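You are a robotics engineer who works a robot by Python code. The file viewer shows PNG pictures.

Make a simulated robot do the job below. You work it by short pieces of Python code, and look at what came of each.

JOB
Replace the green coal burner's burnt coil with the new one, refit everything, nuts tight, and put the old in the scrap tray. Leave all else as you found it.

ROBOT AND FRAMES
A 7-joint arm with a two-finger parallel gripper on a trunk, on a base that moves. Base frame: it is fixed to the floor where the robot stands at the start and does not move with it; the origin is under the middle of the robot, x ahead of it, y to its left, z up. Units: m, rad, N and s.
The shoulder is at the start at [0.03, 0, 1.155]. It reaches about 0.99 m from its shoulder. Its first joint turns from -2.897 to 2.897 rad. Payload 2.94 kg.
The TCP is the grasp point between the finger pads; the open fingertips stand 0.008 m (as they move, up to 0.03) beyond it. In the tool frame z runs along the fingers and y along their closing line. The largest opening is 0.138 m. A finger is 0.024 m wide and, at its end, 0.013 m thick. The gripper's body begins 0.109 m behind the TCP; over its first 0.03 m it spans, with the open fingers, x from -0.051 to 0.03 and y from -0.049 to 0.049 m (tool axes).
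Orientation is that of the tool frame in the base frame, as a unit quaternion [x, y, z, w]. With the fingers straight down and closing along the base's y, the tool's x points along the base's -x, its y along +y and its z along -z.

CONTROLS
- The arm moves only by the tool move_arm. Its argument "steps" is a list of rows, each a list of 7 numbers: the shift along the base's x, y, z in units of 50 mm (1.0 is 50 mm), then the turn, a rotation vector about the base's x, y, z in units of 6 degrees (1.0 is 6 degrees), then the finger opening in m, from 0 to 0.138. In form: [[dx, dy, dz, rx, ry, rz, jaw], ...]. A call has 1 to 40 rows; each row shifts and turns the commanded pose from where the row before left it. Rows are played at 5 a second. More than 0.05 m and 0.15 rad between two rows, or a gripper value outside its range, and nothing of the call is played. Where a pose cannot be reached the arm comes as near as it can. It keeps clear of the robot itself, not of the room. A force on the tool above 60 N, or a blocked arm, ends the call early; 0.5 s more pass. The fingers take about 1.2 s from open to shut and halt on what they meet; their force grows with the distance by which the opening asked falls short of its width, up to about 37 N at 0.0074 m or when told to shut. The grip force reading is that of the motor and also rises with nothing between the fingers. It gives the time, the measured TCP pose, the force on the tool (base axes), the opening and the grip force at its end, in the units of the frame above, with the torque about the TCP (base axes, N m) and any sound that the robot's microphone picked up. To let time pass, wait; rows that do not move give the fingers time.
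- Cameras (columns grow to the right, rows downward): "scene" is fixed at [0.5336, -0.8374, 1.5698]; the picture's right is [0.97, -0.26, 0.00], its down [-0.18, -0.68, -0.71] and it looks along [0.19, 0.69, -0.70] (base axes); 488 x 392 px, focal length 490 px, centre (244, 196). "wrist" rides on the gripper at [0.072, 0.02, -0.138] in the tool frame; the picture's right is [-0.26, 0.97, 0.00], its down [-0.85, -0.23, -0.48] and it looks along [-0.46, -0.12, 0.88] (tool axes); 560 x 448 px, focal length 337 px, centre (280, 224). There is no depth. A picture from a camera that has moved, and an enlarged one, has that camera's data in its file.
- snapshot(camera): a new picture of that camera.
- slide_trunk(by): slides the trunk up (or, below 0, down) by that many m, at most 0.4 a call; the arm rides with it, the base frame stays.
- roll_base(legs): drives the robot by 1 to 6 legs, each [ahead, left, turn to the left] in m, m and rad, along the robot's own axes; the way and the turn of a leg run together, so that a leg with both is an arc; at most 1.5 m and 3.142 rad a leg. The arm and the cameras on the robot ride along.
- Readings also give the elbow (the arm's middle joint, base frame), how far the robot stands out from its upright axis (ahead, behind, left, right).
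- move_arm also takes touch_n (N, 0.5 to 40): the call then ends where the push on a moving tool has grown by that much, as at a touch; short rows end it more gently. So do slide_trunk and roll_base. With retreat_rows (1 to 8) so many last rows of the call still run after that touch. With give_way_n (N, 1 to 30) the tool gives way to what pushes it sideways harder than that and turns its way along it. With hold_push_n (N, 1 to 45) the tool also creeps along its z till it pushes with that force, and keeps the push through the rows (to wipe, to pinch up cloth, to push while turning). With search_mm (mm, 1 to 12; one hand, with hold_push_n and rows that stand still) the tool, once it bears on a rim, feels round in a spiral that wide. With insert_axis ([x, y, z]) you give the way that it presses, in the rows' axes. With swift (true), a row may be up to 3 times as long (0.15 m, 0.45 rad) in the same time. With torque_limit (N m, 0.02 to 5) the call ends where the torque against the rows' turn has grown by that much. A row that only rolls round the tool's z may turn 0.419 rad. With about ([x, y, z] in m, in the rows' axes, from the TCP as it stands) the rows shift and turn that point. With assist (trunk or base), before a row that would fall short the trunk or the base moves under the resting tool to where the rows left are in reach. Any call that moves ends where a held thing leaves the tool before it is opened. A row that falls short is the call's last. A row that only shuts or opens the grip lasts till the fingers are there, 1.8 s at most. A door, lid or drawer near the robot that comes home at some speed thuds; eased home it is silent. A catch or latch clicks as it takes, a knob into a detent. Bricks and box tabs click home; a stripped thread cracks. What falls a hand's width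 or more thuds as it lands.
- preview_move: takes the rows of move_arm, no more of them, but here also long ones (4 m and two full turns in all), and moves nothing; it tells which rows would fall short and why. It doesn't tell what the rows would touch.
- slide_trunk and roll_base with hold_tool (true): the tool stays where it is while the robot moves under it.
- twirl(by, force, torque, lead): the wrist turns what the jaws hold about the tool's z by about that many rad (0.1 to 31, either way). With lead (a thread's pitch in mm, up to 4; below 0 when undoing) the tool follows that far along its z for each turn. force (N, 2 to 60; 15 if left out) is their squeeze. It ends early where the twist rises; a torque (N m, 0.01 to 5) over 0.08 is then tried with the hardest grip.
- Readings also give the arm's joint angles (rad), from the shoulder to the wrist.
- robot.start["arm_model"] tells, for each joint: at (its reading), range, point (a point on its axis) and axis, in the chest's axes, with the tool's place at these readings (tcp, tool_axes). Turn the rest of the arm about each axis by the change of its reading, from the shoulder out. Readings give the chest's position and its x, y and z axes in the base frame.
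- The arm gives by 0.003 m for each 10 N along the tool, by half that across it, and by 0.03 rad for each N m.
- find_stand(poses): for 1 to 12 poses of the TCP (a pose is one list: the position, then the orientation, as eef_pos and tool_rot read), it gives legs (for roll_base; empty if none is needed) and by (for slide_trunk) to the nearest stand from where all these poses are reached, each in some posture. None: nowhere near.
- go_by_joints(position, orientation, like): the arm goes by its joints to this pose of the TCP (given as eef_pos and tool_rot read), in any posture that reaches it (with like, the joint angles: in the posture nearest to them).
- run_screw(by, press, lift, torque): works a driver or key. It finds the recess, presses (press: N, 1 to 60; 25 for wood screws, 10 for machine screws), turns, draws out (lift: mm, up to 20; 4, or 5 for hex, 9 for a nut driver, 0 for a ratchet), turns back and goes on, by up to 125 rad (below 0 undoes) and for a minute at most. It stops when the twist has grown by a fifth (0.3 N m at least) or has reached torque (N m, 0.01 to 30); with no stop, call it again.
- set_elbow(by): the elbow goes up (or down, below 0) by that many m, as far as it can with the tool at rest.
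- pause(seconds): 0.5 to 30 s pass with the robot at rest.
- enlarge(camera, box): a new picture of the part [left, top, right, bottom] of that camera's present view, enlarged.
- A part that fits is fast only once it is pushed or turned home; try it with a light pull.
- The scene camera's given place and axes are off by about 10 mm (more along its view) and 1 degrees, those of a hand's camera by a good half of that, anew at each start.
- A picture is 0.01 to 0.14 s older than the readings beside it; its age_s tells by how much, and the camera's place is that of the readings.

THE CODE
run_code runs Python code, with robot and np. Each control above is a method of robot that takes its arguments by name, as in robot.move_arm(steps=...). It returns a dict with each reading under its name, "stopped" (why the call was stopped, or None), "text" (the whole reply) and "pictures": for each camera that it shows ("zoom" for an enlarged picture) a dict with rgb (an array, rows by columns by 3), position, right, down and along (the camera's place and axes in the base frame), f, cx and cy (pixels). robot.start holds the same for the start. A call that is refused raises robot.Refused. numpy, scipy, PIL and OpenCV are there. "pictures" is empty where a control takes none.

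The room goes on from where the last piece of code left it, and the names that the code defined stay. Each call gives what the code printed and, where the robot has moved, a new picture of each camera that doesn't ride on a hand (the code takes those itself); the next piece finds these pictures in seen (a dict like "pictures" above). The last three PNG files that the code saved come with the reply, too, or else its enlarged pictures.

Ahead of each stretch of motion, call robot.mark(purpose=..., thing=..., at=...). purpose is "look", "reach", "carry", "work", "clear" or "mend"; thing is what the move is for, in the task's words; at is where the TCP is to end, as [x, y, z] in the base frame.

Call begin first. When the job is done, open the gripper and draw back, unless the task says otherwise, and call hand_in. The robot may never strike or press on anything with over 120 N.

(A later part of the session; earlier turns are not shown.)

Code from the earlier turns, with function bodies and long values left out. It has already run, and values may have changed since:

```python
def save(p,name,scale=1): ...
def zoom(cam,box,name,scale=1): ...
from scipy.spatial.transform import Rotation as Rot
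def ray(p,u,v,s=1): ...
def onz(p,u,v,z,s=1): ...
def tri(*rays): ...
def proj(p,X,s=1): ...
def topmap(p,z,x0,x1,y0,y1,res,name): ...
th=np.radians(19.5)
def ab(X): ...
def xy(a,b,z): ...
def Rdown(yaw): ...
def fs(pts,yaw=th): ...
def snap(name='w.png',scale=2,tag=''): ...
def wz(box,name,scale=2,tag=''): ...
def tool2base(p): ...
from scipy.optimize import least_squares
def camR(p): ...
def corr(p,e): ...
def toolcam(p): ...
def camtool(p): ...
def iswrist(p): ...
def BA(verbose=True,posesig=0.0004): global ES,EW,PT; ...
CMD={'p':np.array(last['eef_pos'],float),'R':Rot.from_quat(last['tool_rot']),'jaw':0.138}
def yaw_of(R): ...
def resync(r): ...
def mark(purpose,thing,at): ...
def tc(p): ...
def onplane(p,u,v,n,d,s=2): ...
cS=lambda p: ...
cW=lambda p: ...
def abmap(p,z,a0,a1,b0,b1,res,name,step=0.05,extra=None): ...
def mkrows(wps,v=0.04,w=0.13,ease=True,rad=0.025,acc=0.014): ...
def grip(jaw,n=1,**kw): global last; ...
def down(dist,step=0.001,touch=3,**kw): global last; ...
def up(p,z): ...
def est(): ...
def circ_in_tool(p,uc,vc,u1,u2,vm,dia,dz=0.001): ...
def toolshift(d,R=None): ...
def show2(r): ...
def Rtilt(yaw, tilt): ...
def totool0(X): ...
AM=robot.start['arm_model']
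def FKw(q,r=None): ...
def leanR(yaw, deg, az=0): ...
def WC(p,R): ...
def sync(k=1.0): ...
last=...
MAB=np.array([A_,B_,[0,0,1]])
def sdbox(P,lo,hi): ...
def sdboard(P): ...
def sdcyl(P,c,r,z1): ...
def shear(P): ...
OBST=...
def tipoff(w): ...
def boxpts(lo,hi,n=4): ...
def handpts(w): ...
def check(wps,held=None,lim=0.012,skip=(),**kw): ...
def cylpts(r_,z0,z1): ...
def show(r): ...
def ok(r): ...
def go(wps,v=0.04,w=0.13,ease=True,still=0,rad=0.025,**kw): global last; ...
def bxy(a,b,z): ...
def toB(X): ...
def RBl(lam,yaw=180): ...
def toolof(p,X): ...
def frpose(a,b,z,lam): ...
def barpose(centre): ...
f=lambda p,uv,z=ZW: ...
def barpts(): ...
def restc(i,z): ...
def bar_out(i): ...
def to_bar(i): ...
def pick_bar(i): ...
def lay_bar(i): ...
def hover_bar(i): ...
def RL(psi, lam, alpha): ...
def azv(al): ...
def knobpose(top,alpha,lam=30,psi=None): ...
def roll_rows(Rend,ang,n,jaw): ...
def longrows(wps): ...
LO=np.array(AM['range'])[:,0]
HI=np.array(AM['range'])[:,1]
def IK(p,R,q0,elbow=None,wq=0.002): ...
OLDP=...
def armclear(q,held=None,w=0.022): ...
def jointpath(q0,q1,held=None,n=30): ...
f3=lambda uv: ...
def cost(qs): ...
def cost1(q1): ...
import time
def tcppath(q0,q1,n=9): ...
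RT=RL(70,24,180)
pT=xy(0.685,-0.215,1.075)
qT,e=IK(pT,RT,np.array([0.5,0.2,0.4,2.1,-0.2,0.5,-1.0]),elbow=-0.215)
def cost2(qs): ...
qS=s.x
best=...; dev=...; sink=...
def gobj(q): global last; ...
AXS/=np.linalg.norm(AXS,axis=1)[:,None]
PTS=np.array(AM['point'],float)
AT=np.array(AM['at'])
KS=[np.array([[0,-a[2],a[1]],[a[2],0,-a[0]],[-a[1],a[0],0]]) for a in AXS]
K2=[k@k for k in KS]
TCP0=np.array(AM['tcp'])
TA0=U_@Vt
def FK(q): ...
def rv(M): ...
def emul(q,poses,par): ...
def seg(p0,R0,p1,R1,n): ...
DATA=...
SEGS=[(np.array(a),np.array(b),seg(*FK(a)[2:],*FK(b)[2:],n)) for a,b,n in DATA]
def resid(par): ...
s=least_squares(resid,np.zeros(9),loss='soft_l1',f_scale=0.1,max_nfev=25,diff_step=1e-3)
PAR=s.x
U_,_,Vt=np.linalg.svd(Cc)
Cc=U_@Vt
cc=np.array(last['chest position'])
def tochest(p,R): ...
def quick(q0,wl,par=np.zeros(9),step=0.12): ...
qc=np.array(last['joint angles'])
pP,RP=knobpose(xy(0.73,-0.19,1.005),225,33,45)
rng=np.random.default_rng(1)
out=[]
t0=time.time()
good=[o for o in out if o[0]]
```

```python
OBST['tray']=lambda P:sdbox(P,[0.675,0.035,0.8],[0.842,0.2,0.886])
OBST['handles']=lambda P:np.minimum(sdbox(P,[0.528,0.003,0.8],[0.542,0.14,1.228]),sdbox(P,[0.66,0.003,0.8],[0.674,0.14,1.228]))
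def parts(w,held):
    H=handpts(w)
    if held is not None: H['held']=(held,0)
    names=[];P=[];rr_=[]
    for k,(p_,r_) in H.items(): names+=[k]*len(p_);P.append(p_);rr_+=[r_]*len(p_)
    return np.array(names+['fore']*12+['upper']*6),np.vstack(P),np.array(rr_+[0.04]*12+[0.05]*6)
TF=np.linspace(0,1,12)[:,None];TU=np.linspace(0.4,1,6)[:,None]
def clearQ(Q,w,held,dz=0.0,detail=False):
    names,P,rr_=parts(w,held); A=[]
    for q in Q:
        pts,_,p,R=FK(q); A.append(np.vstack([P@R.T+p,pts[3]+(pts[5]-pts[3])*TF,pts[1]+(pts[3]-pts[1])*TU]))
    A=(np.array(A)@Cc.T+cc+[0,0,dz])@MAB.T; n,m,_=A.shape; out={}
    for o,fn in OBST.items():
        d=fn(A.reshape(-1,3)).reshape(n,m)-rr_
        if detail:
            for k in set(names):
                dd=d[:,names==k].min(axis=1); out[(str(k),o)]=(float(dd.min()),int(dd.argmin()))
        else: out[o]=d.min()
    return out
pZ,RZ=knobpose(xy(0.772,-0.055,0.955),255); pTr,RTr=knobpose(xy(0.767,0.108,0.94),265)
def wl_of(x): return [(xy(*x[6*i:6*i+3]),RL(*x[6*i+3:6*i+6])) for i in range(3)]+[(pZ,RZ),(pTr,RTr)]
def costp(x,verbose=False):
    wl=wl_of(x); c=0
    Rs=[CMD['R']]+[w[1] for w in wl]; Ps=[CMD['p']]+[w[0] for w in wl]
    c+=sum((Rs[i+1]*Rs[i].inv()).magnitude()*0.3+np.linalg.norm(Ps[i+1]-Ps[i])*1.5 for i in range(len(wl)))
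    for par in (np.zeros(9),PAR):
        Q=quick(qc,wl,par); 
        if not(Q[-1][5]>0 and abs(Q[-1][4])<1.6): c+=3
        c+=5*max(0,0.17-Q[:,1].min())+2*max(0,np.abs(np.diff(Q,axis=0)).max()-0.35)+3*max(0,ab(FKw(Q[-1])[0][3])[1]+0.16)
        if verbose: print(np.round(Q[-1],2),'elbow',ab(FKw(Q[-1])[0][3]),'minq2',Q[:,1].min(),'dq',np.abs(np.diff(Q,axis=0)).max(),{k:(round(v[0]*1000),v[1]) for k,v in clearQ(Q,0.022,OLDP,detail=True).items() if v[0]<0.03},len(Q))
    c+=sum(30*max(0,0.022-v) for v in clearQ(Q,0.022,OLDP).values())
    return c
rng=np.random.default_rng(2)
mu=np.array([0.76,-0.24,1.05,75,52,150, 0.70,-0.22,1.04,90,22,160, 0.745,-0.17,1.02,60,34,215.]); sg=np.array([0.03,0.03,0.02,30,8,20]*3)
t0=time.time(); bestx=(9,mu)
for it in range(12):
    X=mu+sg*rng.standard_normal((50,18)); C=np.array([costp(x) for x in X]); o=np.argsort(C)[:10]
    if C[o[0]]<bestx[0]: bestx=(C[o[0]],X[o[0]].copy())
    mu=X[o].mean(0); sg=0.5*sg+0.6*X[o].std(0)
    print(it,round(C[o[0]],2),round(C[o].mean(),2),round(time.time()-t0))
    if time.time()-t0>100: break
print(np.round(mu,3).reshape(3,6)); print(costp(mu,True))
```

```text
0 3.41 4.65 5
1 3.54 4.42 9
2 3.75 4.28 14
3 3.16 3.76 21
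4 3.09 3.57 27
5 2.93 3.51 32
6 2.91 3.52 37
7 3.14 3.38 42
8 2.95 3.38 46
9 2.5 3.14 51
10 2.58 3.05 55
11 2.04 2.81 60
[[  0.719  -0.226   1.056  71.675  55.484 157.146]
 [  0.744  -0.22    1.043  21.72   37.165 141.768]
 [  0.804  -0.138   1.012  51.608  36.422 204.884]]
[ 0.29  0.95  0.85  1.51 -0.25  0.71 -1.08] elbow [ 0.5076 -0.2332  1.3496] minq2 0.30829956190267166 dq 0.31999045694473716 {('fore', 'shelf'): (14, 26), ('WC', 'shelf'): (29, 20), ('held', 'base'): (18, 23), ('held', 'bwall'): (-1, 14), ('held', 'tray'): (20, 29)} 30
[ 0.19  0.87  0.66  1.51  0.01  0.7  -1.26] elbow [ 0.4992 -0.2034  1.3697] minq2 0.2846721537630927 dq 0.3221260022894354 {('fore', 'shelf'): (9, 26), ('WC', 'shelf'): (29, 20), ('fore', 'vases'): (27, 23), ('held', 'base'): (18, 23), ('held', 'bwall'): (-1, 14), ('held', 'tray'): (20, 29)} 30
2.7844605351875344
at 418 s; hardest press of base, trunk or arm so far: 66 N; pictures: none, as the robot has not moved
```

```python
def wl_of(x):
    wl=[(xy(*x[6*i:6*i+3]),RL(*x[6*i+3:6*i+6])) for i in range(4)]
    return wl+[knobpose(xy(0.765,0.105,0.934),x[24])]
mu=np.concatenate([bestx[1],[0.775,-0.06,0.97,72,33,250,262]]); sg=np.array([0.012,0.012,0.008,12,3,8]*3+[0.006,0.015,0.008,5,3,8,5])
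print(np.round(bestx[1],3).reshape(3,6))
t0=time.time(); bestx2=(costp(mu),mu.copy())
for it in range(30):
    X=mu+sg*rng.standard_normal((50,25)); X[0]=bestx2[1]; C=np.array([costp(x) for x in X]); o=np.argsort(C)[:10]
    if C[o[0]]<bestx2[0]: bestx2=(C[o[0]],X[o[0]].copy())
    mu=X[o].mean(0); sg=0.6*sg+0.42*X[o].std(0)
    if time.time()-t0>110: break
print(it,bestx2[0],C[o].mean()); print(np.round(mu[:24],3).reshape(4,6),mu[24]); print(costp(mu,True))
```

```text
[[  0.749  -0.213   1.058  62.425  49.241 154.013]
 [  0.763  -0.205   1.061  14.186  41.371 136.42 ]
 [  0.825  -0.171   1.015  68.86   39.722 203.821]]
28 1.4919971027186125 1.515052225572359
[[  0.739  -0.218   1.069  51.022  50.751 168.081]
 [  0.773  -0.201   1.065  33.753  42.285 148.481]
 [  0.817  -0.139   1.023  59.415  39.665 196.783]
 [  0.783  -0.035   0.979  80.216  34.113 246.494]] 263.1332541572648
[ 0.42  1.09  1.09  1.54 -0.63  0.75 -0.81] elbow [ 0.5172 -0.274   1.3119] minq2 0.30623562026391166 dq 0.3857501622409072 {('fore', 'shelf'): (28, 14), ('cam', 'bag'): (26, 20), ('body', 'bag'): (26, 19), ('body', 'handles'): (29, 21), ('held', 'bwall'): (24, 8), ('held', 'tray'): (14, 21)} 22
[ 0.37  1.02  0.98  1.54 -0.47  0.71 -0.91] elbow [ 0.5123 -0.2577  1.3311] minq2 0.28663859150623106 dq 0.31767841155978593 {('fore', 'shelf'): (24, 21), ('cam', 'bag'): (26, 20), ('body', 'bag'): (26, 19), ('body', 'handles'): (29, 21), ('held', 'bwall'): (24, 8), ('held', 'tray'): (14, 21)} 22
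1.5803593217298237
at 418 s; hardest press of base, trunk or arm so far: 66 N; pictures: none, as the robot has not moved
```

```python
def emul_rows(rows,q0=None,par=np.zeros(9),dz=0.0):
    q0=np.array(last['joint angles']) if q0 is None else q0
    p=CMD['p'].copy();R=CMD['R'];poses=[]
    for row in rows:
        for f in range(2):
            p=p+np.array(row[:3])*0.025;R=Rot.from_rotvec(np.radians(np.array(row[3:6])*3))*R
            poses.append(tochest(p-[0,0,dz],R))
    return emul(q0,poses,par)
def check2(wps,held=None,w_=None,lim=0.025,dz=0.0,**kw):
    rows=mkrows(wps,**kw)[0]
    for par in (np.zeros(9),PAR):
        Q=emul_rows(rows,par=par,dz=dz)
        print(len(rows),'rows q',np.round(Q[-1],2),'elb',np.round(ab(Cc@FK(Q[-1])[0][3]+cc+[0,0,dz]),3),'minq2 %.2f dq %.2f'%(Q[:,1].min(),np.abs(np.diff(Q,axis=0)).max()),{f'{k[0]}-{k[1]}':(round(v[0]*1000),v[1]//2) for k,v in clearQ(Q,w_ or CMD.get('w',0.028),held,dz,True).items() if v[0]<lim})
    print(robot.preview_move(steps=rows)['text'][:300]); return rows
WL=wl_of(mu)
rows=check2(WL,OLDP,w=0.08,v=0.03)
rows3=check2(WL[:3],OLDP,w=0.08,v=0.03)
print(robot.preview_move(steps=rows3+roll_rows(WL[2][1],-np.radians(270),9,0.0))['text'][:200])
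```

```text
29 rows q [ 0.41  1.08  1.08  1.54 -0.6   0.74 -0.82] elb [ 0.516 -0.272  1.315] minq2 0.27 dq 0.17 {'held-bwall': (23, 11), 'held-tray': (14, 28)}
29 rows q [ 0.37  1.02  0.98  1.54 -0.46  0.71 -0.91] elb [ 0.512 -0.257  1.331] minq2 0.26 dq 0.12 {'fore-shelf': (24, 28), 'held-bwall': (23, 11), 'held-tray': (14, 28)}
every row is in reach
17 rows q [ 0.58  0.53  0.66  1.97 -0.69  0.1  -0.47] elb [ 0.39  -0.263  1.457] minq2 0.27 dq 0.17 {'held-bwall': (23, 12)}
17 rows q [ 0.55  0.52  0.62  1.97 -0.54  0.09 -0.62] elb [ 0.39  -0.258  1.458] minq2 0.26 dq 0.12 {'held-bwall': (23, 12)}
every row is in reach
would fall short: row 26 (row 26: joint 2, 7 at its end (1 is at the shoulder); short by 0.001 m and 0.175 rad; another posture of the arm reaches the last pose; with assist the robot looks for a plac
at 418 s; hardest press of base, trunk or arm so far: 66 N; pictures: scene
```

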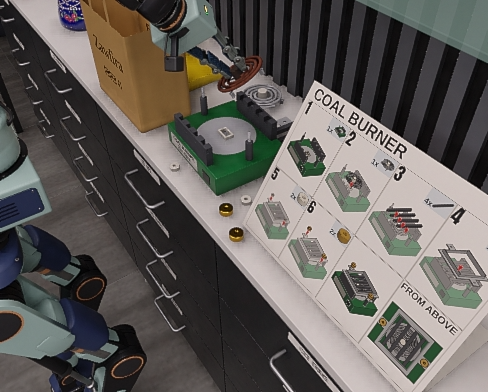

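```python
r=go(WL[:3],w=0.08,v=0.03)
W42=snap('w.png',2)
rows=check2(WL[3:],OLDP,w=0.08,v=0.025)
```

```text
t 422.2 ab [ 0.8188 -0.1405  1.0228] err(mm) [ 1.9 -1.6 -0.4] yaw 67.0 roterr [-0.001  0.002  0.003] WC [ 0.653 -0.191  1.233] elb [ 0.391 -0.265  1.457] 
   F [ 0.4 -0.7 -2. ] T [-0.02  0.01  0.  ] w 0.0227 gf 37.2 q [0.578, 0.534, 0.661, 1.962, -0.677, 0.11, -0.49]
14 rows q [ 0.41  1.08  1.07  1.54 -0.59  0.74 -0.83] elb [ 0.516 -0.271  1.316] minq2 0.55 dq 0.06 {'held-tray': (14, 13)}
14 rows q [ 0.4   1.06  1.04  1.54 -0.55  0.73 -0.85] elb [ 0.515 -0.266  1.321] minq2 0.55 dq 0.06 {'held-tray': (14, 13)}
every row is in reach
at 422 s; hardest press of base, trunk or arm so far: 66 N; pictures: scene, w.png
```

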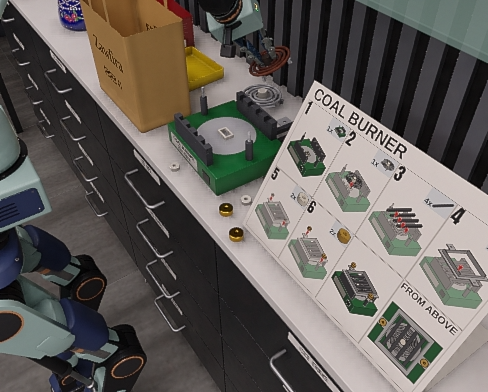

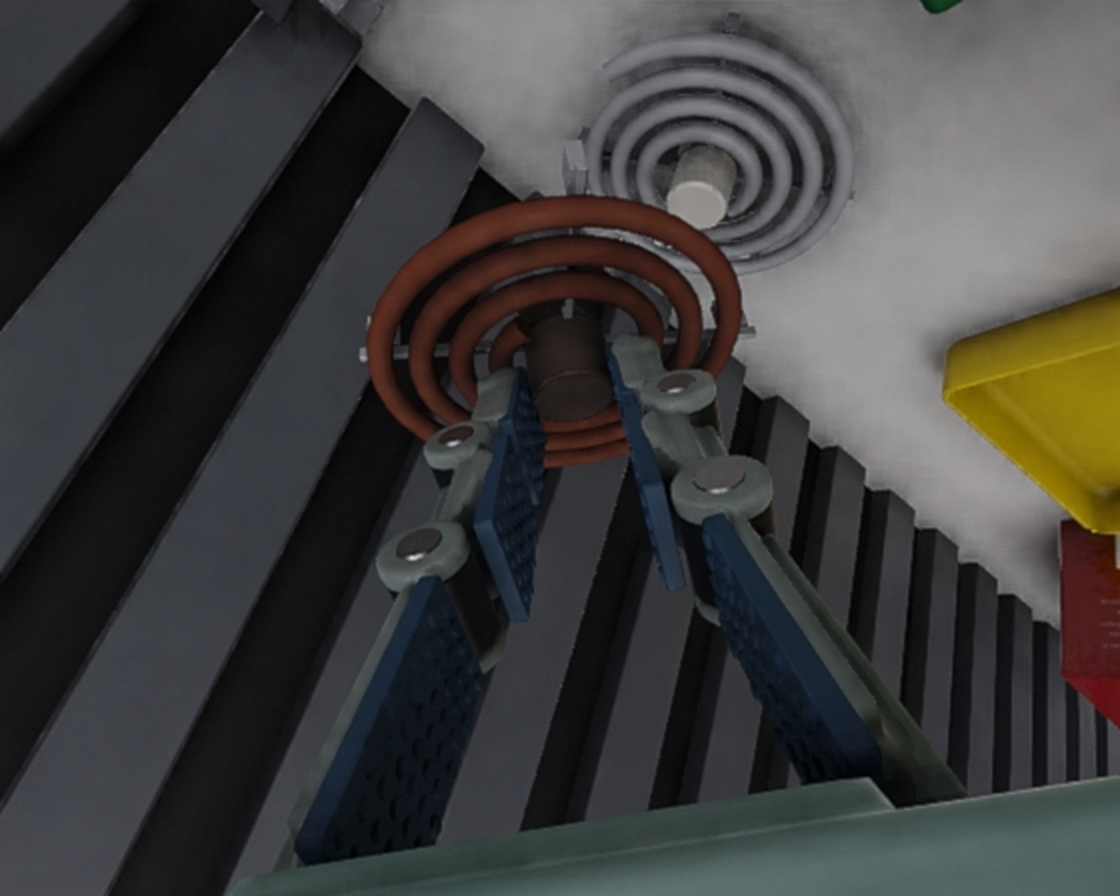

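```python
sync(0.5)
r=go(WL[3:],w=0.08,v=0.025,still=1)
W43=snap('w.png',2)
Sx=zoom('scene',[160,20,260,105],'b.png',2)
```

```text
t 425.5 ab [0.7654 0.0987 0.954 ] err(mm) [1.5 2.2 0.5] yaw 82.9 roterr [ 0.     0.    -0.003] WC [ 0.749 -0.036  1.19 ] elb [ 0.517 -0.269  1.316] 
   F [-0.4 -0.6 -1.1] T [ 0.01  0.04 -0.02] w 0.0227 gf 36.4 q [0.4, 1.075, 1.065, 1.534, -0.592, 0.744, -0.824]
at 425 s; hardest press of base, trunk or arm so far: 66 N; pictures: scene, w.png, b.png
```

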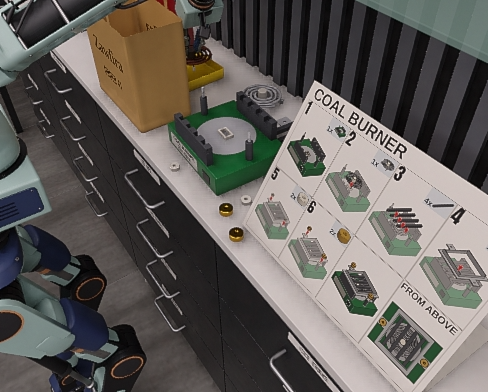

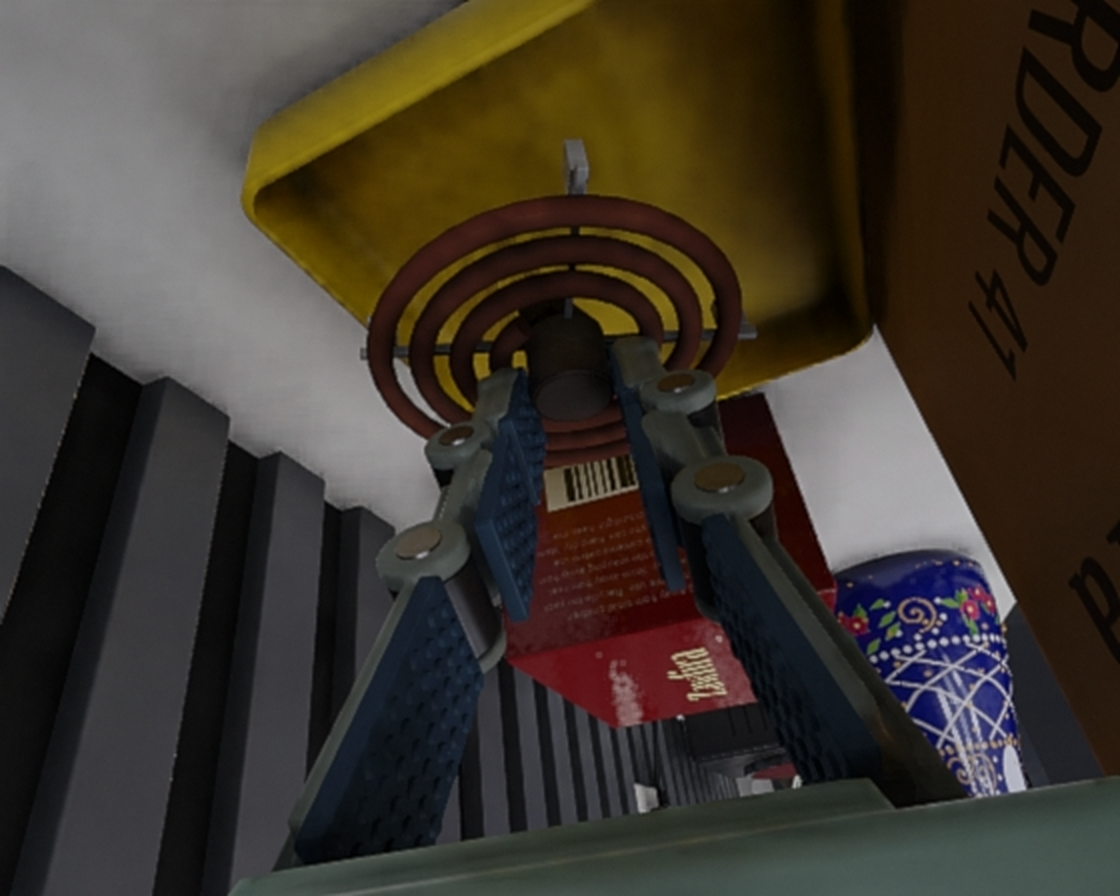

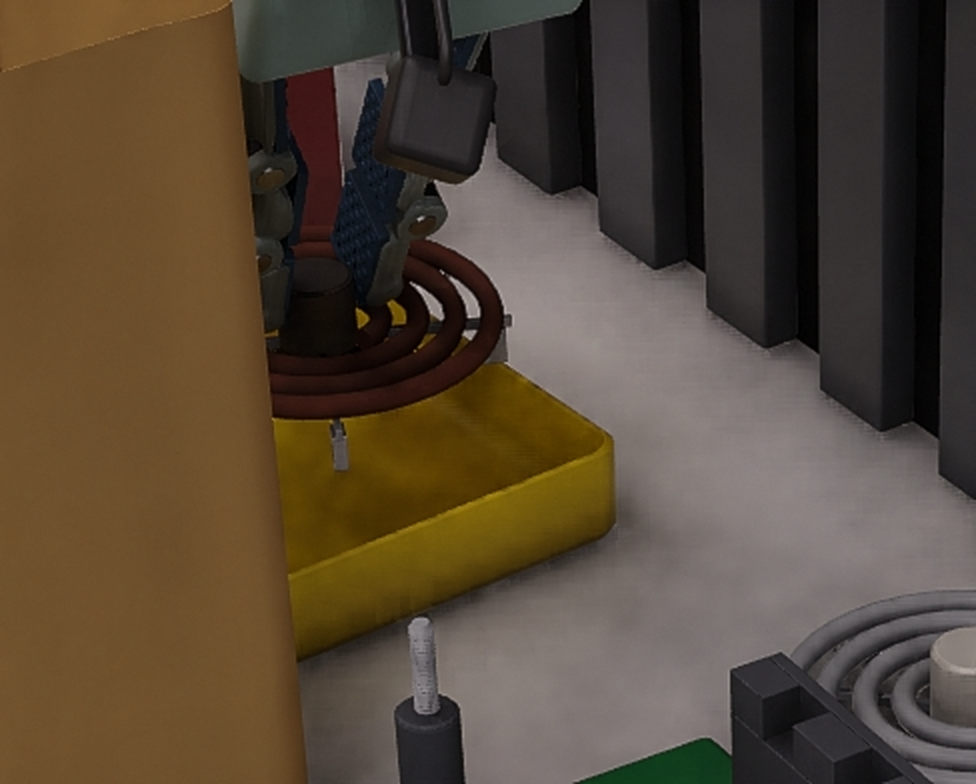

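```python
import inspect
p=snap('w.png',2)
W44=p
c=tc(p)
for z in (0.885,):
    im=abmap(c,z,0.62,0.92,-0.05,0.27,0.0004,'m.png',step=0.05)
z=zoom('scene',[200,40,380,185],'s.png',2)
print(OBST)
```

```text
{'shelf': <function <lambda> at 0x7f4a3d428cc0>, 'vases': <function <lambda> at 0x7f4a3d428d60>, 'bag': <function <lambda> at 0x7f4a3d428e00>, 'handles': <function <lambda> at 0x7f4a3d44c4a0>, 'board': <function sdboard at 0x7f4a3d428ae0>, 'red1': <function <lambda> at 0x7f4a3d428f40>, 'red2': <function <lambda> at 0x7f4a3d428fe0>, 'base': <function <lambda> at 0x7f4a3d429080>, 'fwall': <function <lambda> at 0x7f4a3d429120>, 'bwall': <function <lambda> at 0x7f4a3d4291c0>, 'studA': <function <lambda> at 0x7f4a3d429260>, 'studB': <function <lambda> at 0x7f4a3d429300>, 'wall': <function <lambda> at 0x7f4a3d4293a0>, 'counter': <function <lambda> at 0x7f4a3e1fe7a0>, 'newcoil': <function <lambda> at 0x7f4a3d44f4c0>, 'bars': <function <lambda> at 0x7f4a3d44f420>, 'tray': <function <lambda> at 0x7f4a3d44db20>}
at 425 s; hardest press of base, trunk or arm so far: 66 N; pictures: w.png, m.png, s.png
```

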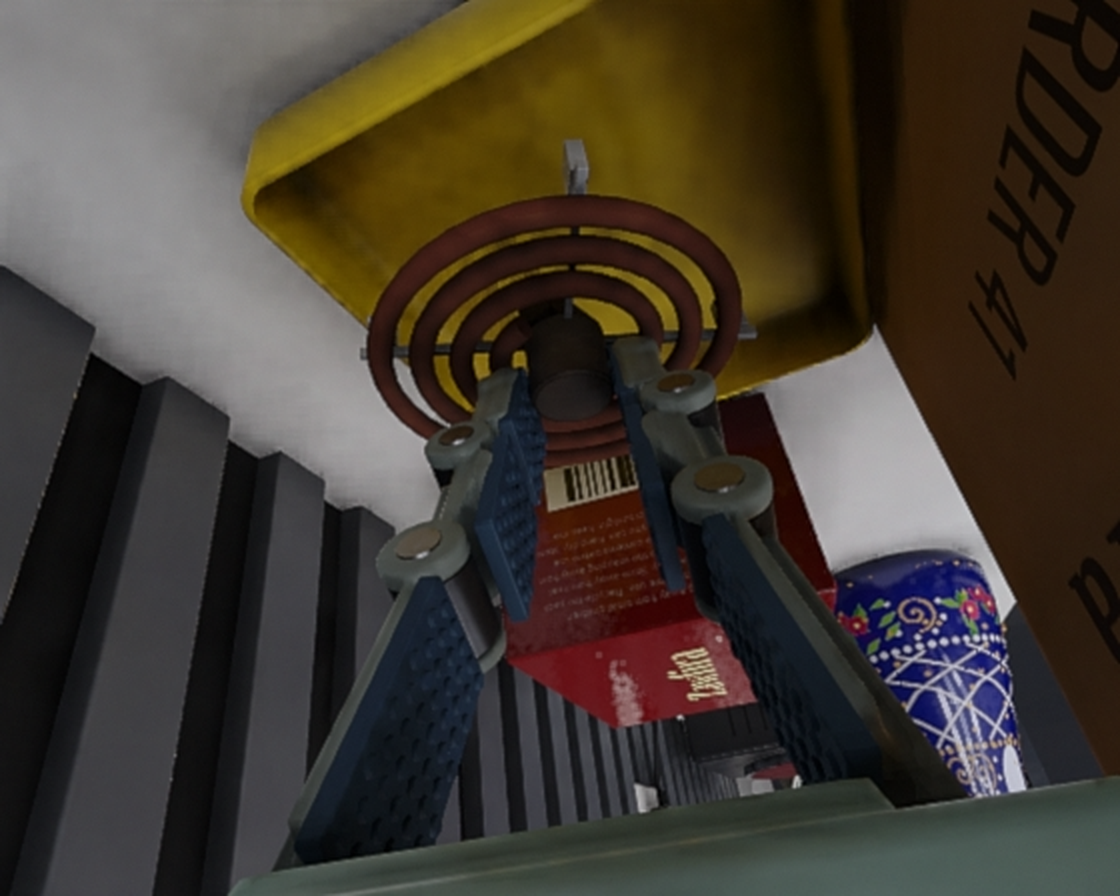

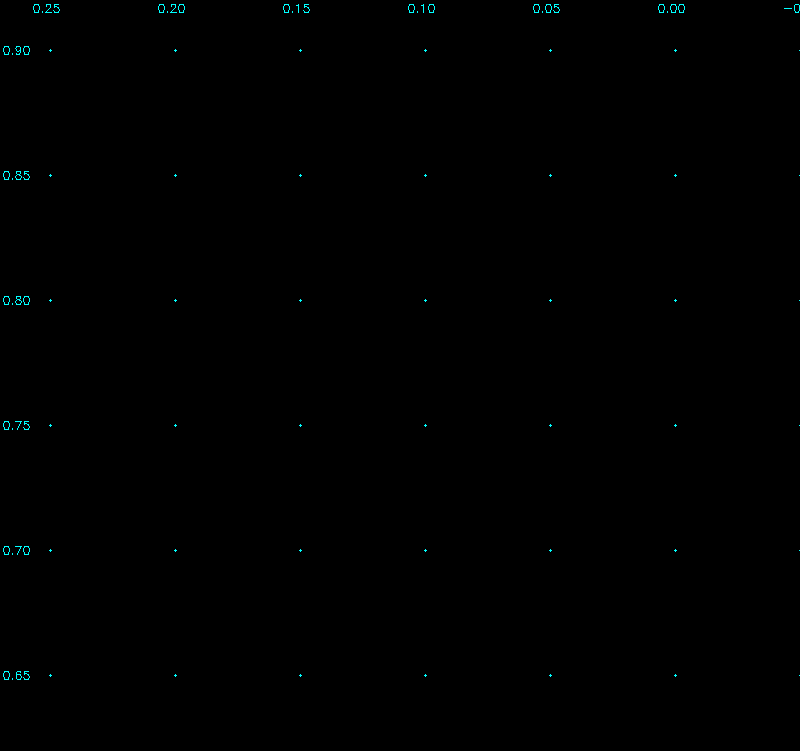

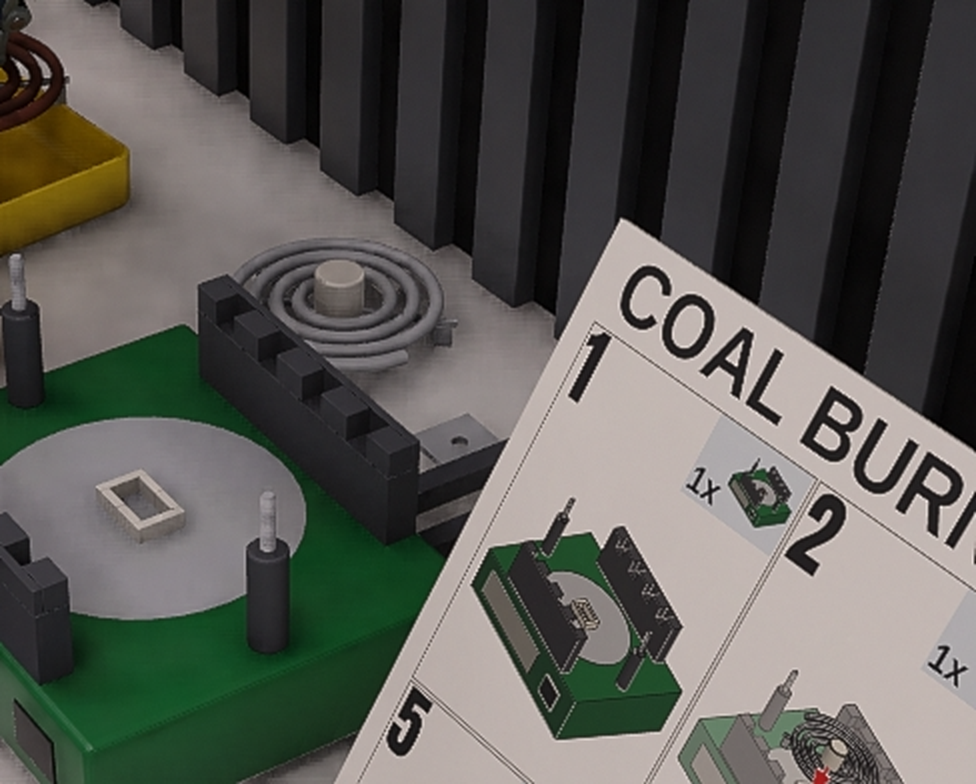

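```python
im=abmap(cW(W44),0.885,0.62,0.92,-0.05,0.27,0.0004,'m.png',step=0.05)
z=zoom('scene',[110,20,260,140],'s.png',2)
S44=z
im=abmap(cS(z),0.885,0.62,0.92,-0.05,0.27,0.0004,'m2.png',step=0.05)
```

```text
at 425 s; hardest press of base, trunk or arm so far: 66 N; pictures: m.png, s.png, m2.png
```

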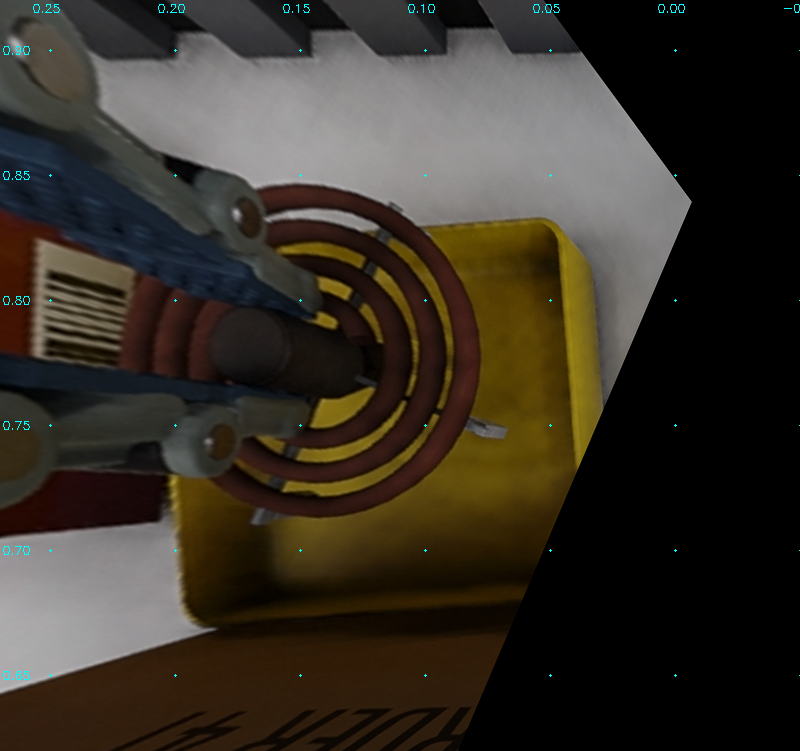

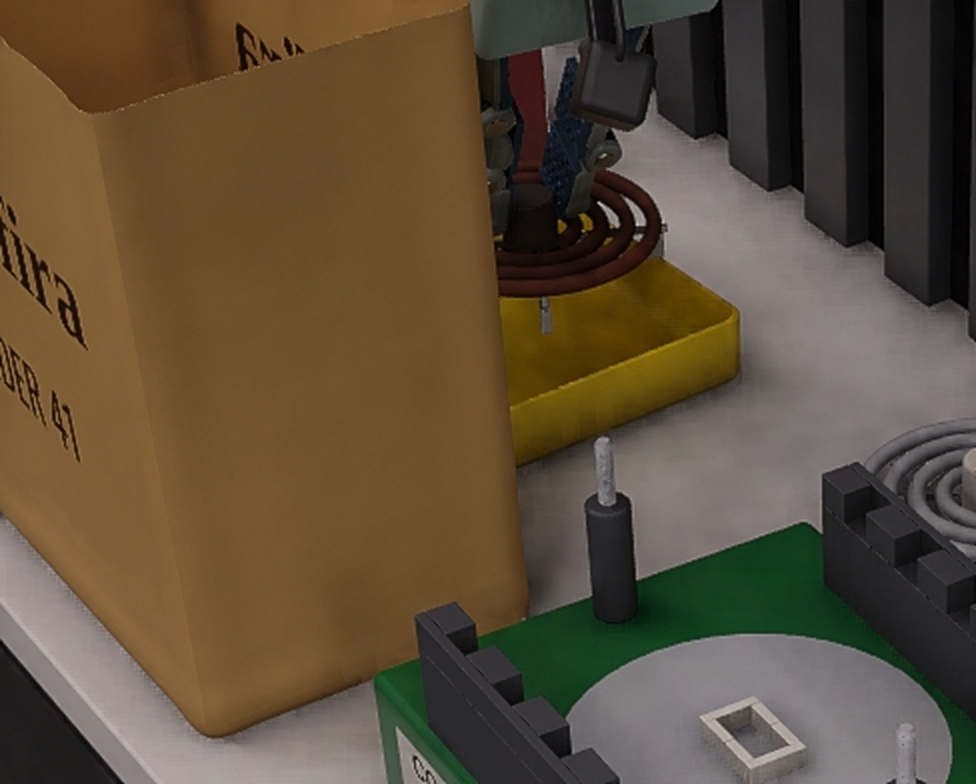

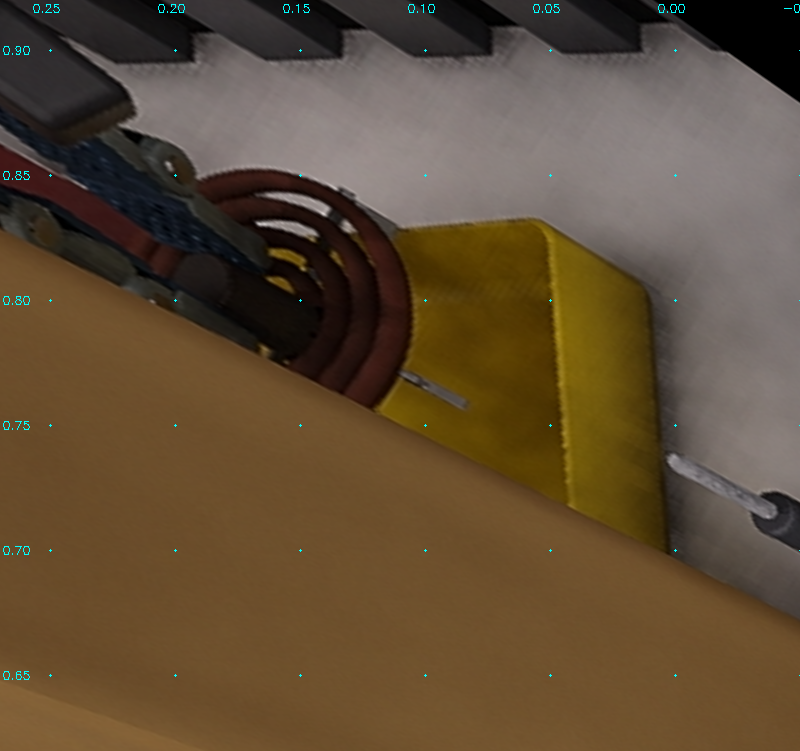

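```python
print(ab(CMD['p']))
kt=np.array([0.766,0.106])
d=xy(0.756-0.766,0.118-0.106,0)
p0=CMD['p'].copy()
wps=[(p0+d+[0,0,-0.008],None,None,0.012),(p0+d+[0,0,-0.028],None,None,0.01)]
rows=check2(wps,held=OLDP,lim=0.035)
wps2=wps+[(p0+d+[0,0,-0.042],None,0.036,0.01)]
rows=check2(wps2,held=OLDP,w_=0.036,lim=0.035)
```

```text
[0.764  0.0965 0.9535]
4 rows q [ 0.38  1.1   1.03  1.58 -0.62  0.67 -0.8 ] elb [ 0.523 -0.263  1.308] minq2 1.07 dq 0.01 {'fore-shelf': (30, 0), 'held-bag': (23, 2), 'link7-bag': (34, 3), 'cam-bag': (17, 2), 'body-bag': (20, 2), 'held-handles': (21, 2), 'fore-handles': (27, 2), 'link7-handles': (31, 2), 'WC-handles': (30, 2), 'cam-handles': (28, 2), 'knuckle-handles': (35, 2), 'body-handles': (18, 2), 'held-red2': (23, 3), 'held-counter': (13, 3), 'finger-counter': (34, 3), 'held-tray': (-14, 3), 'finger-tray': (7, 3)}
4 rows q [ 0.38  1.1   1.03  1.58 -0.62  0.67 -0.8 ] elb [ 0.523 -0.263  1.308] minq2 1.07 dq 0.01 {'fore-shelf': (30, 0), 'held-bag': (23, 2), 'link7-bag': (34, 3), 'cam-bag': (17, 2), 'body-bag': (20, 2), 'held-handles': (21, 2), 'fore-handles': (27, 2), 'link7-handles': (31, 2), 'WC-handles': (30, 2), 'cam-handles': (28, 2), 'knuckle-handles': (35, 2), 'body-handles': (18, 2), 'held-red2': (23, 3), 'held-counter': (13, 3), 'finger-counter': (34, 3), 'held-tray': (-14, 3), 'finger-tray': (7, 3)}
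every row is in reach
5 rows q [ 0.37  1.12  1.01  1.58 -0.63  0.65 -0.8 ] elb [ 0.526 -0.262  1.3  ] minq2 1.07 dq 0.01 {'fore-shelf': (30, 0), 'held-bag': (23, 3), 'fore-bag': (34, 4), 'link7-bag': (33, 4), 'cam-bag': (17, 2), 'knuckle-bag': (30, 2), 'body-bag': (20, 2), 'held-handles': (21, 3), 'fore-handles': (27, 2), 'link7-handles': (31, 2), 'WC-handles': (30, 2), 'cam-handles': (28, 2), 'knuckle-handles': (28, 2), 'body-handles': (18, 2), 'held-red2': (23, 4), 'held-counter': (-1, 4), 'finger-counter': (21, 4), 'held-tray': (-28, 4), 'knuckle-tray': (22, 4), 'finger-tray': (-6, 4)}
5 rows q [ 0.37  1.12  1.01  1.58 -0.62  0.65 -0.81] elb [ 0.526 -0.261  1.301] minq2 1.07 dq 0.01 {'fore-shelf': (30, 0), 'held-bag': (23, 2), 'fore-bag': (34, 4), 'link7-bag': (33, 4), 'cam-bag': (17, 2), 'knuckle-bag': (30, 2), 'body-bag': (20, 2), 'held-handles': (21, 2), 'fore-handles': (27, 2), 'link7-handles': (31, 2), 'WC-handles': (30, 2), 'cam-handles': (28, 2), 'knuckle-handles': (28, 2), 'body-handles': (18, 2), 'held-red2': (23, 4), 'held-counter': (-1, 4), 'finger-counter': (21, 4), 'held-tray': (-28, 4), 'knuckle-tray': (22, 4), 'finger-tray': (-6, 4)}
every row is in reach
at 425 s; hardest press of base, trunk or arm so far: 66 N; pictures: scene
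```

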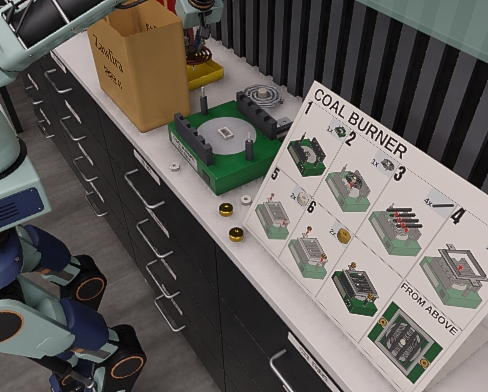

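```python
p0=CMD['p'].copy()
d=xy(0.757-0.766,0.118-0.106,0)
mark('carry','burnt coil into the scrap tray',p0+d+[0,0,-0.04])
r=go([(p0+d+[0,0,-0.008],None,None,0.008),(p0+d+[0,0,-0.026],None,None,0.008)])
if ok(r):
    r=down(0.024,0.0015,3)
p=snap('w.png',2)
z=zoom('scene',[150,20,260,110],'s.png',2)
```

```text
t 426.8 ab [0.7535 0.1086 0.9267] err(mm) [-1.5  0.2 -0.8] yaw 83.0 roterr [-0.001 -0.001 -0.004] WC [ 0.737 -0.026  1.162] elb [ 0.523 -0.259  1.309] 
   F [ 0.1 -0.1 -2.2] T [-0.02  0.03  0.  ] w 0.0227 gf 36.8 q [0.37, 1.094, 1.023, 1.573, -0.613, 0.67, -0.799]
t 429.5 ab [0.756  0.1108 0.9163] err(mm) [ 1.   2.4 12.8] yaw 83.1 roterr [-0.001 -0.002 -0.001] WC [ 0.739 -0.024  1.152] elb [ 0.525 -0.26   1.306] 
   F [ 0.3 -0.1  1. ] T [ 0.01 -0.04 -0.01] w 0.0227 gf 36.6 q [0.361, 1.112, 1.007, 1.573, -0.62, 0.651, -0.803]
   > stopped in row 11: the force on the tool changed by as much as was asked; the commanded pose now lies on the row's line, as far along as the tool got
at 429 s; hardest press of base, trunk or arm so far: 66 N; pictures: scene, w.png, s.png
```

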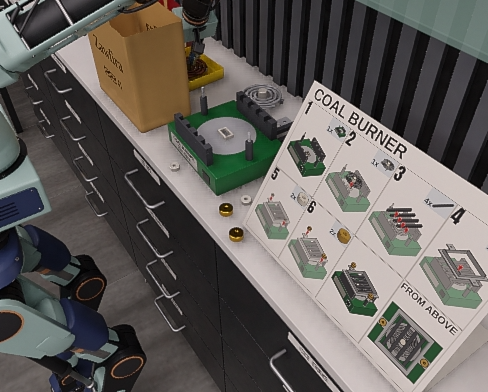

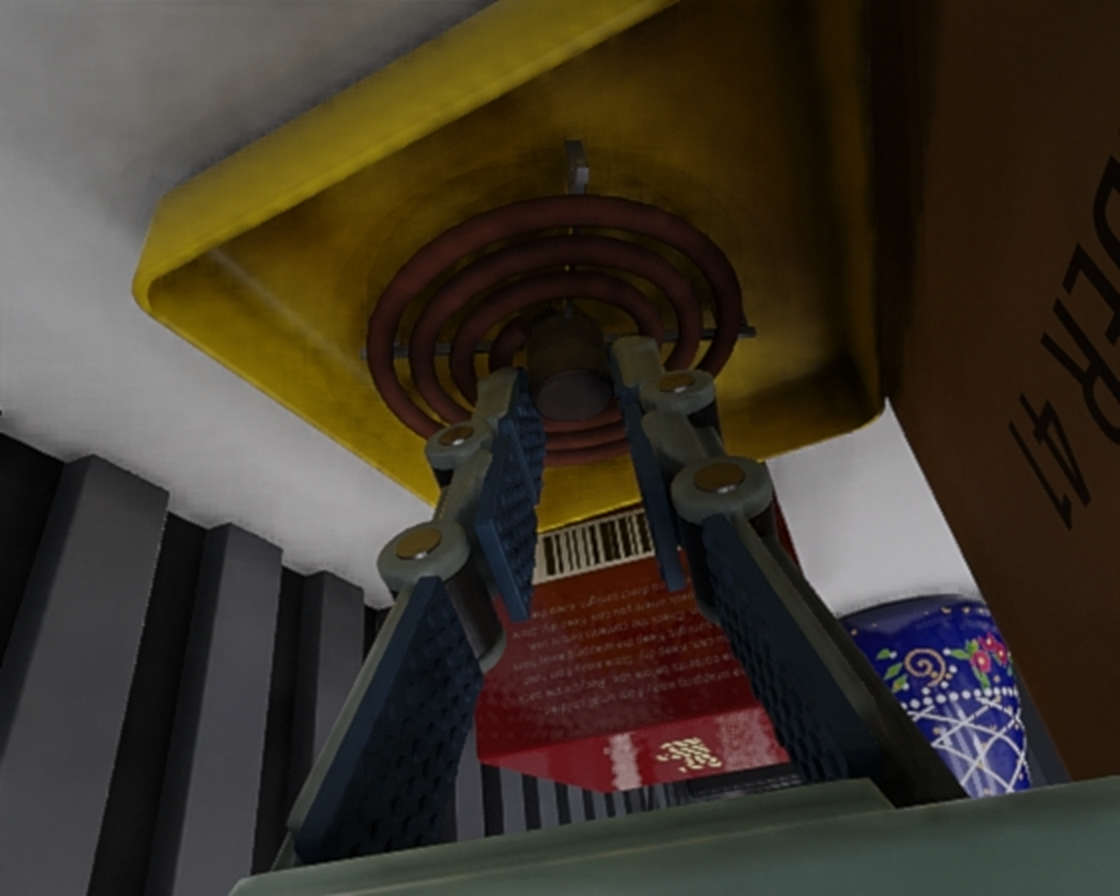

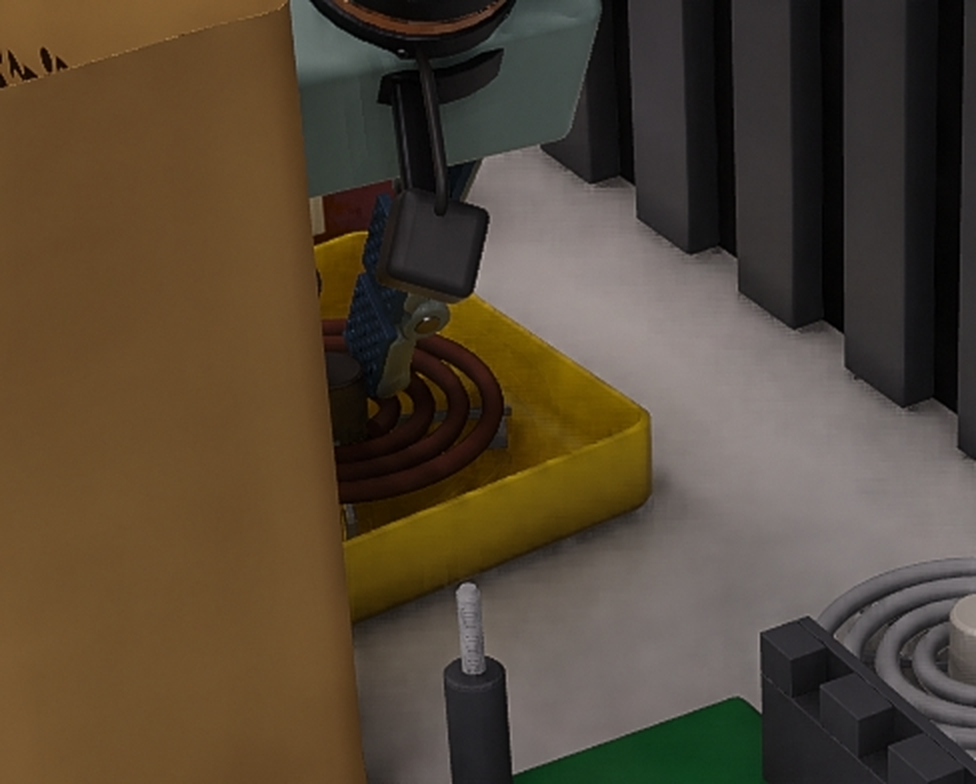

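```python
NC=np.array([0.849,-0.1034])
# new coil points in tool frame for a vertical grip with knob top 0.018 below TCP
NEWP=np.vstack([cylpts(0.056,0.033,0.041),np.array([(0.06*np.cos(t),0.06*np.sin(t),z) for t in np.arange(4)*np.pi/2 for z in (0.04,0.05)]),np.array([(sx*0.007,sy*0.013,0.05) for sx in(1,-1) for sy in (1,-1)])])
def Rv(yaw): return Rdown(th+np.radians(yaw))
def path_new(y0=-3,y1=178.4):
    p0=CMD['p'].copy(); zt=CMD['R'].apply([0,0,1])
    A=[(p0-zt*0.05,CMD['R']),(xy(0.79,0.0,0.965),RL(60,22,255)),(xy(NC[0],NC[1],0.94),Rv(y0)),(xy(NC[0],NC[1],0.909),Rv(y0))]
    B=[(xy(NC[0],NC[1],0.925),Rv(y0)),(xy(0.83,-0.12,0.985),leanR(y0+30,25,-10)),(xy(0.78,-0.17,1.02),leanR(y0+60,28,0)),(xy(0.70,-0.225,1.03),leanR(y0+110,15,0)),(xy(0.6593,-0.234,1.005),leanR(y1-20,4,0)),(xy(0.6593,-0.234,0.985),Rv(y1)),(xy(0.6593,-0.234,0.964),Rv(y1))]
    return A,B
def emu(q0,wl,p0,R0,dz,held,w,par=np.zeros(9),lim=0.025,skip=()):
    wl2=[(np.array(p)-[0,0,dz],R) for p,R in wl]
    Q=quick(q0,wl2,par)
    c=clearQ(Q,w,held,dz,True)
    print('  q',np.round(Q[-1],2),'elb',np.round(ab(Cc@FK(Q[-1])[0][3]+cc+[0,0,dz]),3),'qmin',np.round(Q.min(0),1),'qmax',np.round(Q.max(0),1),'dq %.2f'%np.abs(np.diff(Q,axis=0)).max(),len(Q),{f'{k[0]}-{k[1]}':(round(v[0]*1000),v[1]) for k,v in c.items() if v[0]<lim and k[1] not in skip})
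    return Q
A,B=path_new()
q0=np.array(last['joint angles'])
def rebase(q0,dz):
    return quick(q0,[(CMD['p']-[0,0,dz],CMD['R'])])[-1]
for dz in (0,-0.06,-0.12):
    print(dz)
    q=rebase(q0,dz) if dz else q0
    Q=emu(q,A,None,None,dz,None,0.036,skip=('tray','newcoil','counter'))
    Q=emu(Q[-1],B,None,None,dz,NEWP,0.022,skip=('newcoil','counter'))
```

```text
0
  q [ 0.12  1.06  0.47  1.07 -0.46  1.11  0.38] elb [ 0.535 -0.195  1.31 ] qmin [ 0.1  0.9  0.5  1.1 -0.6  0.7 -0.8] qmax [ 0.5  1.1  1.1  1.6 -0.4  1.2  0.4] dq 0.10 18 {'fore-shelf': (-15, 13), 'fore-vases': (-2, 13), 'cam-bag': (15, 1), 'body-bag': (18, 1), 'body-handles': (18, 0), 'block-wall': (24, 17)}
  q [ 1.02  0.88  1.22  1.92 -0.95  1.09 -2.5 ] elb [ 0.382 -0.394  1.381] qmin [ 0.1  0.5  0.4  1.1 -1.   0.4 -2.5] qmax [ 1.1  1.   1.3  2.  -0.4  1.1  0.4] dq 0.16 34 {'fore-shelf': (-15, 3), 'link7-shelf': (22, 11), 'WC-shelf': (10, 10), 'fore-vases': (-1, 4), 'WC-vases': (25, 9), 'held-base': (5, 33), 'finger-base': (25, 33), 'held-fwall': (5, 32), 'held-bwall': (-4, 14), 'held-wall': (18, 2), 'block-wall': (24, 1)}
-0.06
  q [ 0.15  0.99  0.54  1.04 -0.47  1.22  0.38] elb [ 0.523 -0.199  1.272] qmin [ 0.1  0.8  0.5  1.  -0.5  0.8 -0.8] qmax [ 0.5  1.   1.2  1.6 -0.5  1.3  0.4] dq 0.10 18 {'fore-shelf': (1, 11), 'fore-vases': (14, 12), 'cam-bag': (15, 1), 'body-bag': (18, 1), 'body-handles': (19, 0), 'block-wall': (24, 17)}
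  q [ 1.08  0.81  1.33  1.87 -0.86  1.2  -2.56] elb [ 0.361 -0.386  1.343] qmin [ 0.1  0.4  0.5  1.  -0.9  0.6 -2.6] qmax [ 1.2  1.   1.4  1.9 -0.5  1.3  0.4] dq 0.15 34 {'fore-shelf': (-2, 5), 'link7-shelf': (22, 11), 'WC-shelf': (10, 10), 'fore-vases': (11, 4), 'WC-vases': (25, 9), 'held-base': (5, 33), 'finger-base': (25, 33), 'held-fwall': (5, 33), 'held-bwall': (-4, 14), 'held-wall': (18, 2), 'block-wall': (24, 1)}
-0.12
  q [ 0.16  0.94  0.6   0.97 -0.49  1.35  0.38] elb [ 0.514 -0.2    1.228] qmin [ 0.2  0.8  0.6  0.9 -0.5  0.9 -0.8] qmax [ 0.5  0.9  1.2  1.5 -0.4  1.4  0.4] dq 0.10 18 {'fore-shelf': (18, 11), 'cam-bag': (15, 1), 'body-bag': (18, 1), 'body-handles': (19, 0), 'block-wall': (24, 17)}
  q [ 1.12  0.74  1.42  1.79 -0.76  1.31 -2.63] elb [ 0.344 -0.374  1.303] qmin [ 0.2  0.4  0.6  0.9 -0.8  0.7 -2.6] qmax [ 1.2  0.9  1.5  1.8 -0.4  1.4  0.4] dq 0.16 34 {'fore-shelf': (10, 6), 'link7-shelf': (22, 11), 'WC-shelf': (10, 10), 'fore-vases': (22, 5), 'WC-vases': (25, 9), 'held-base': (5, 33), 'finger-base': (25, 33), 'held-fwall': (5, 31), 'held-bwall': (-4, 14), 'held-wall': (18, 2), 'block-wall': (24, 1)}
at 429 s; hardest press of base, trunk or arm so far: 66 N; pictures: none, as the robot has not moved
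```

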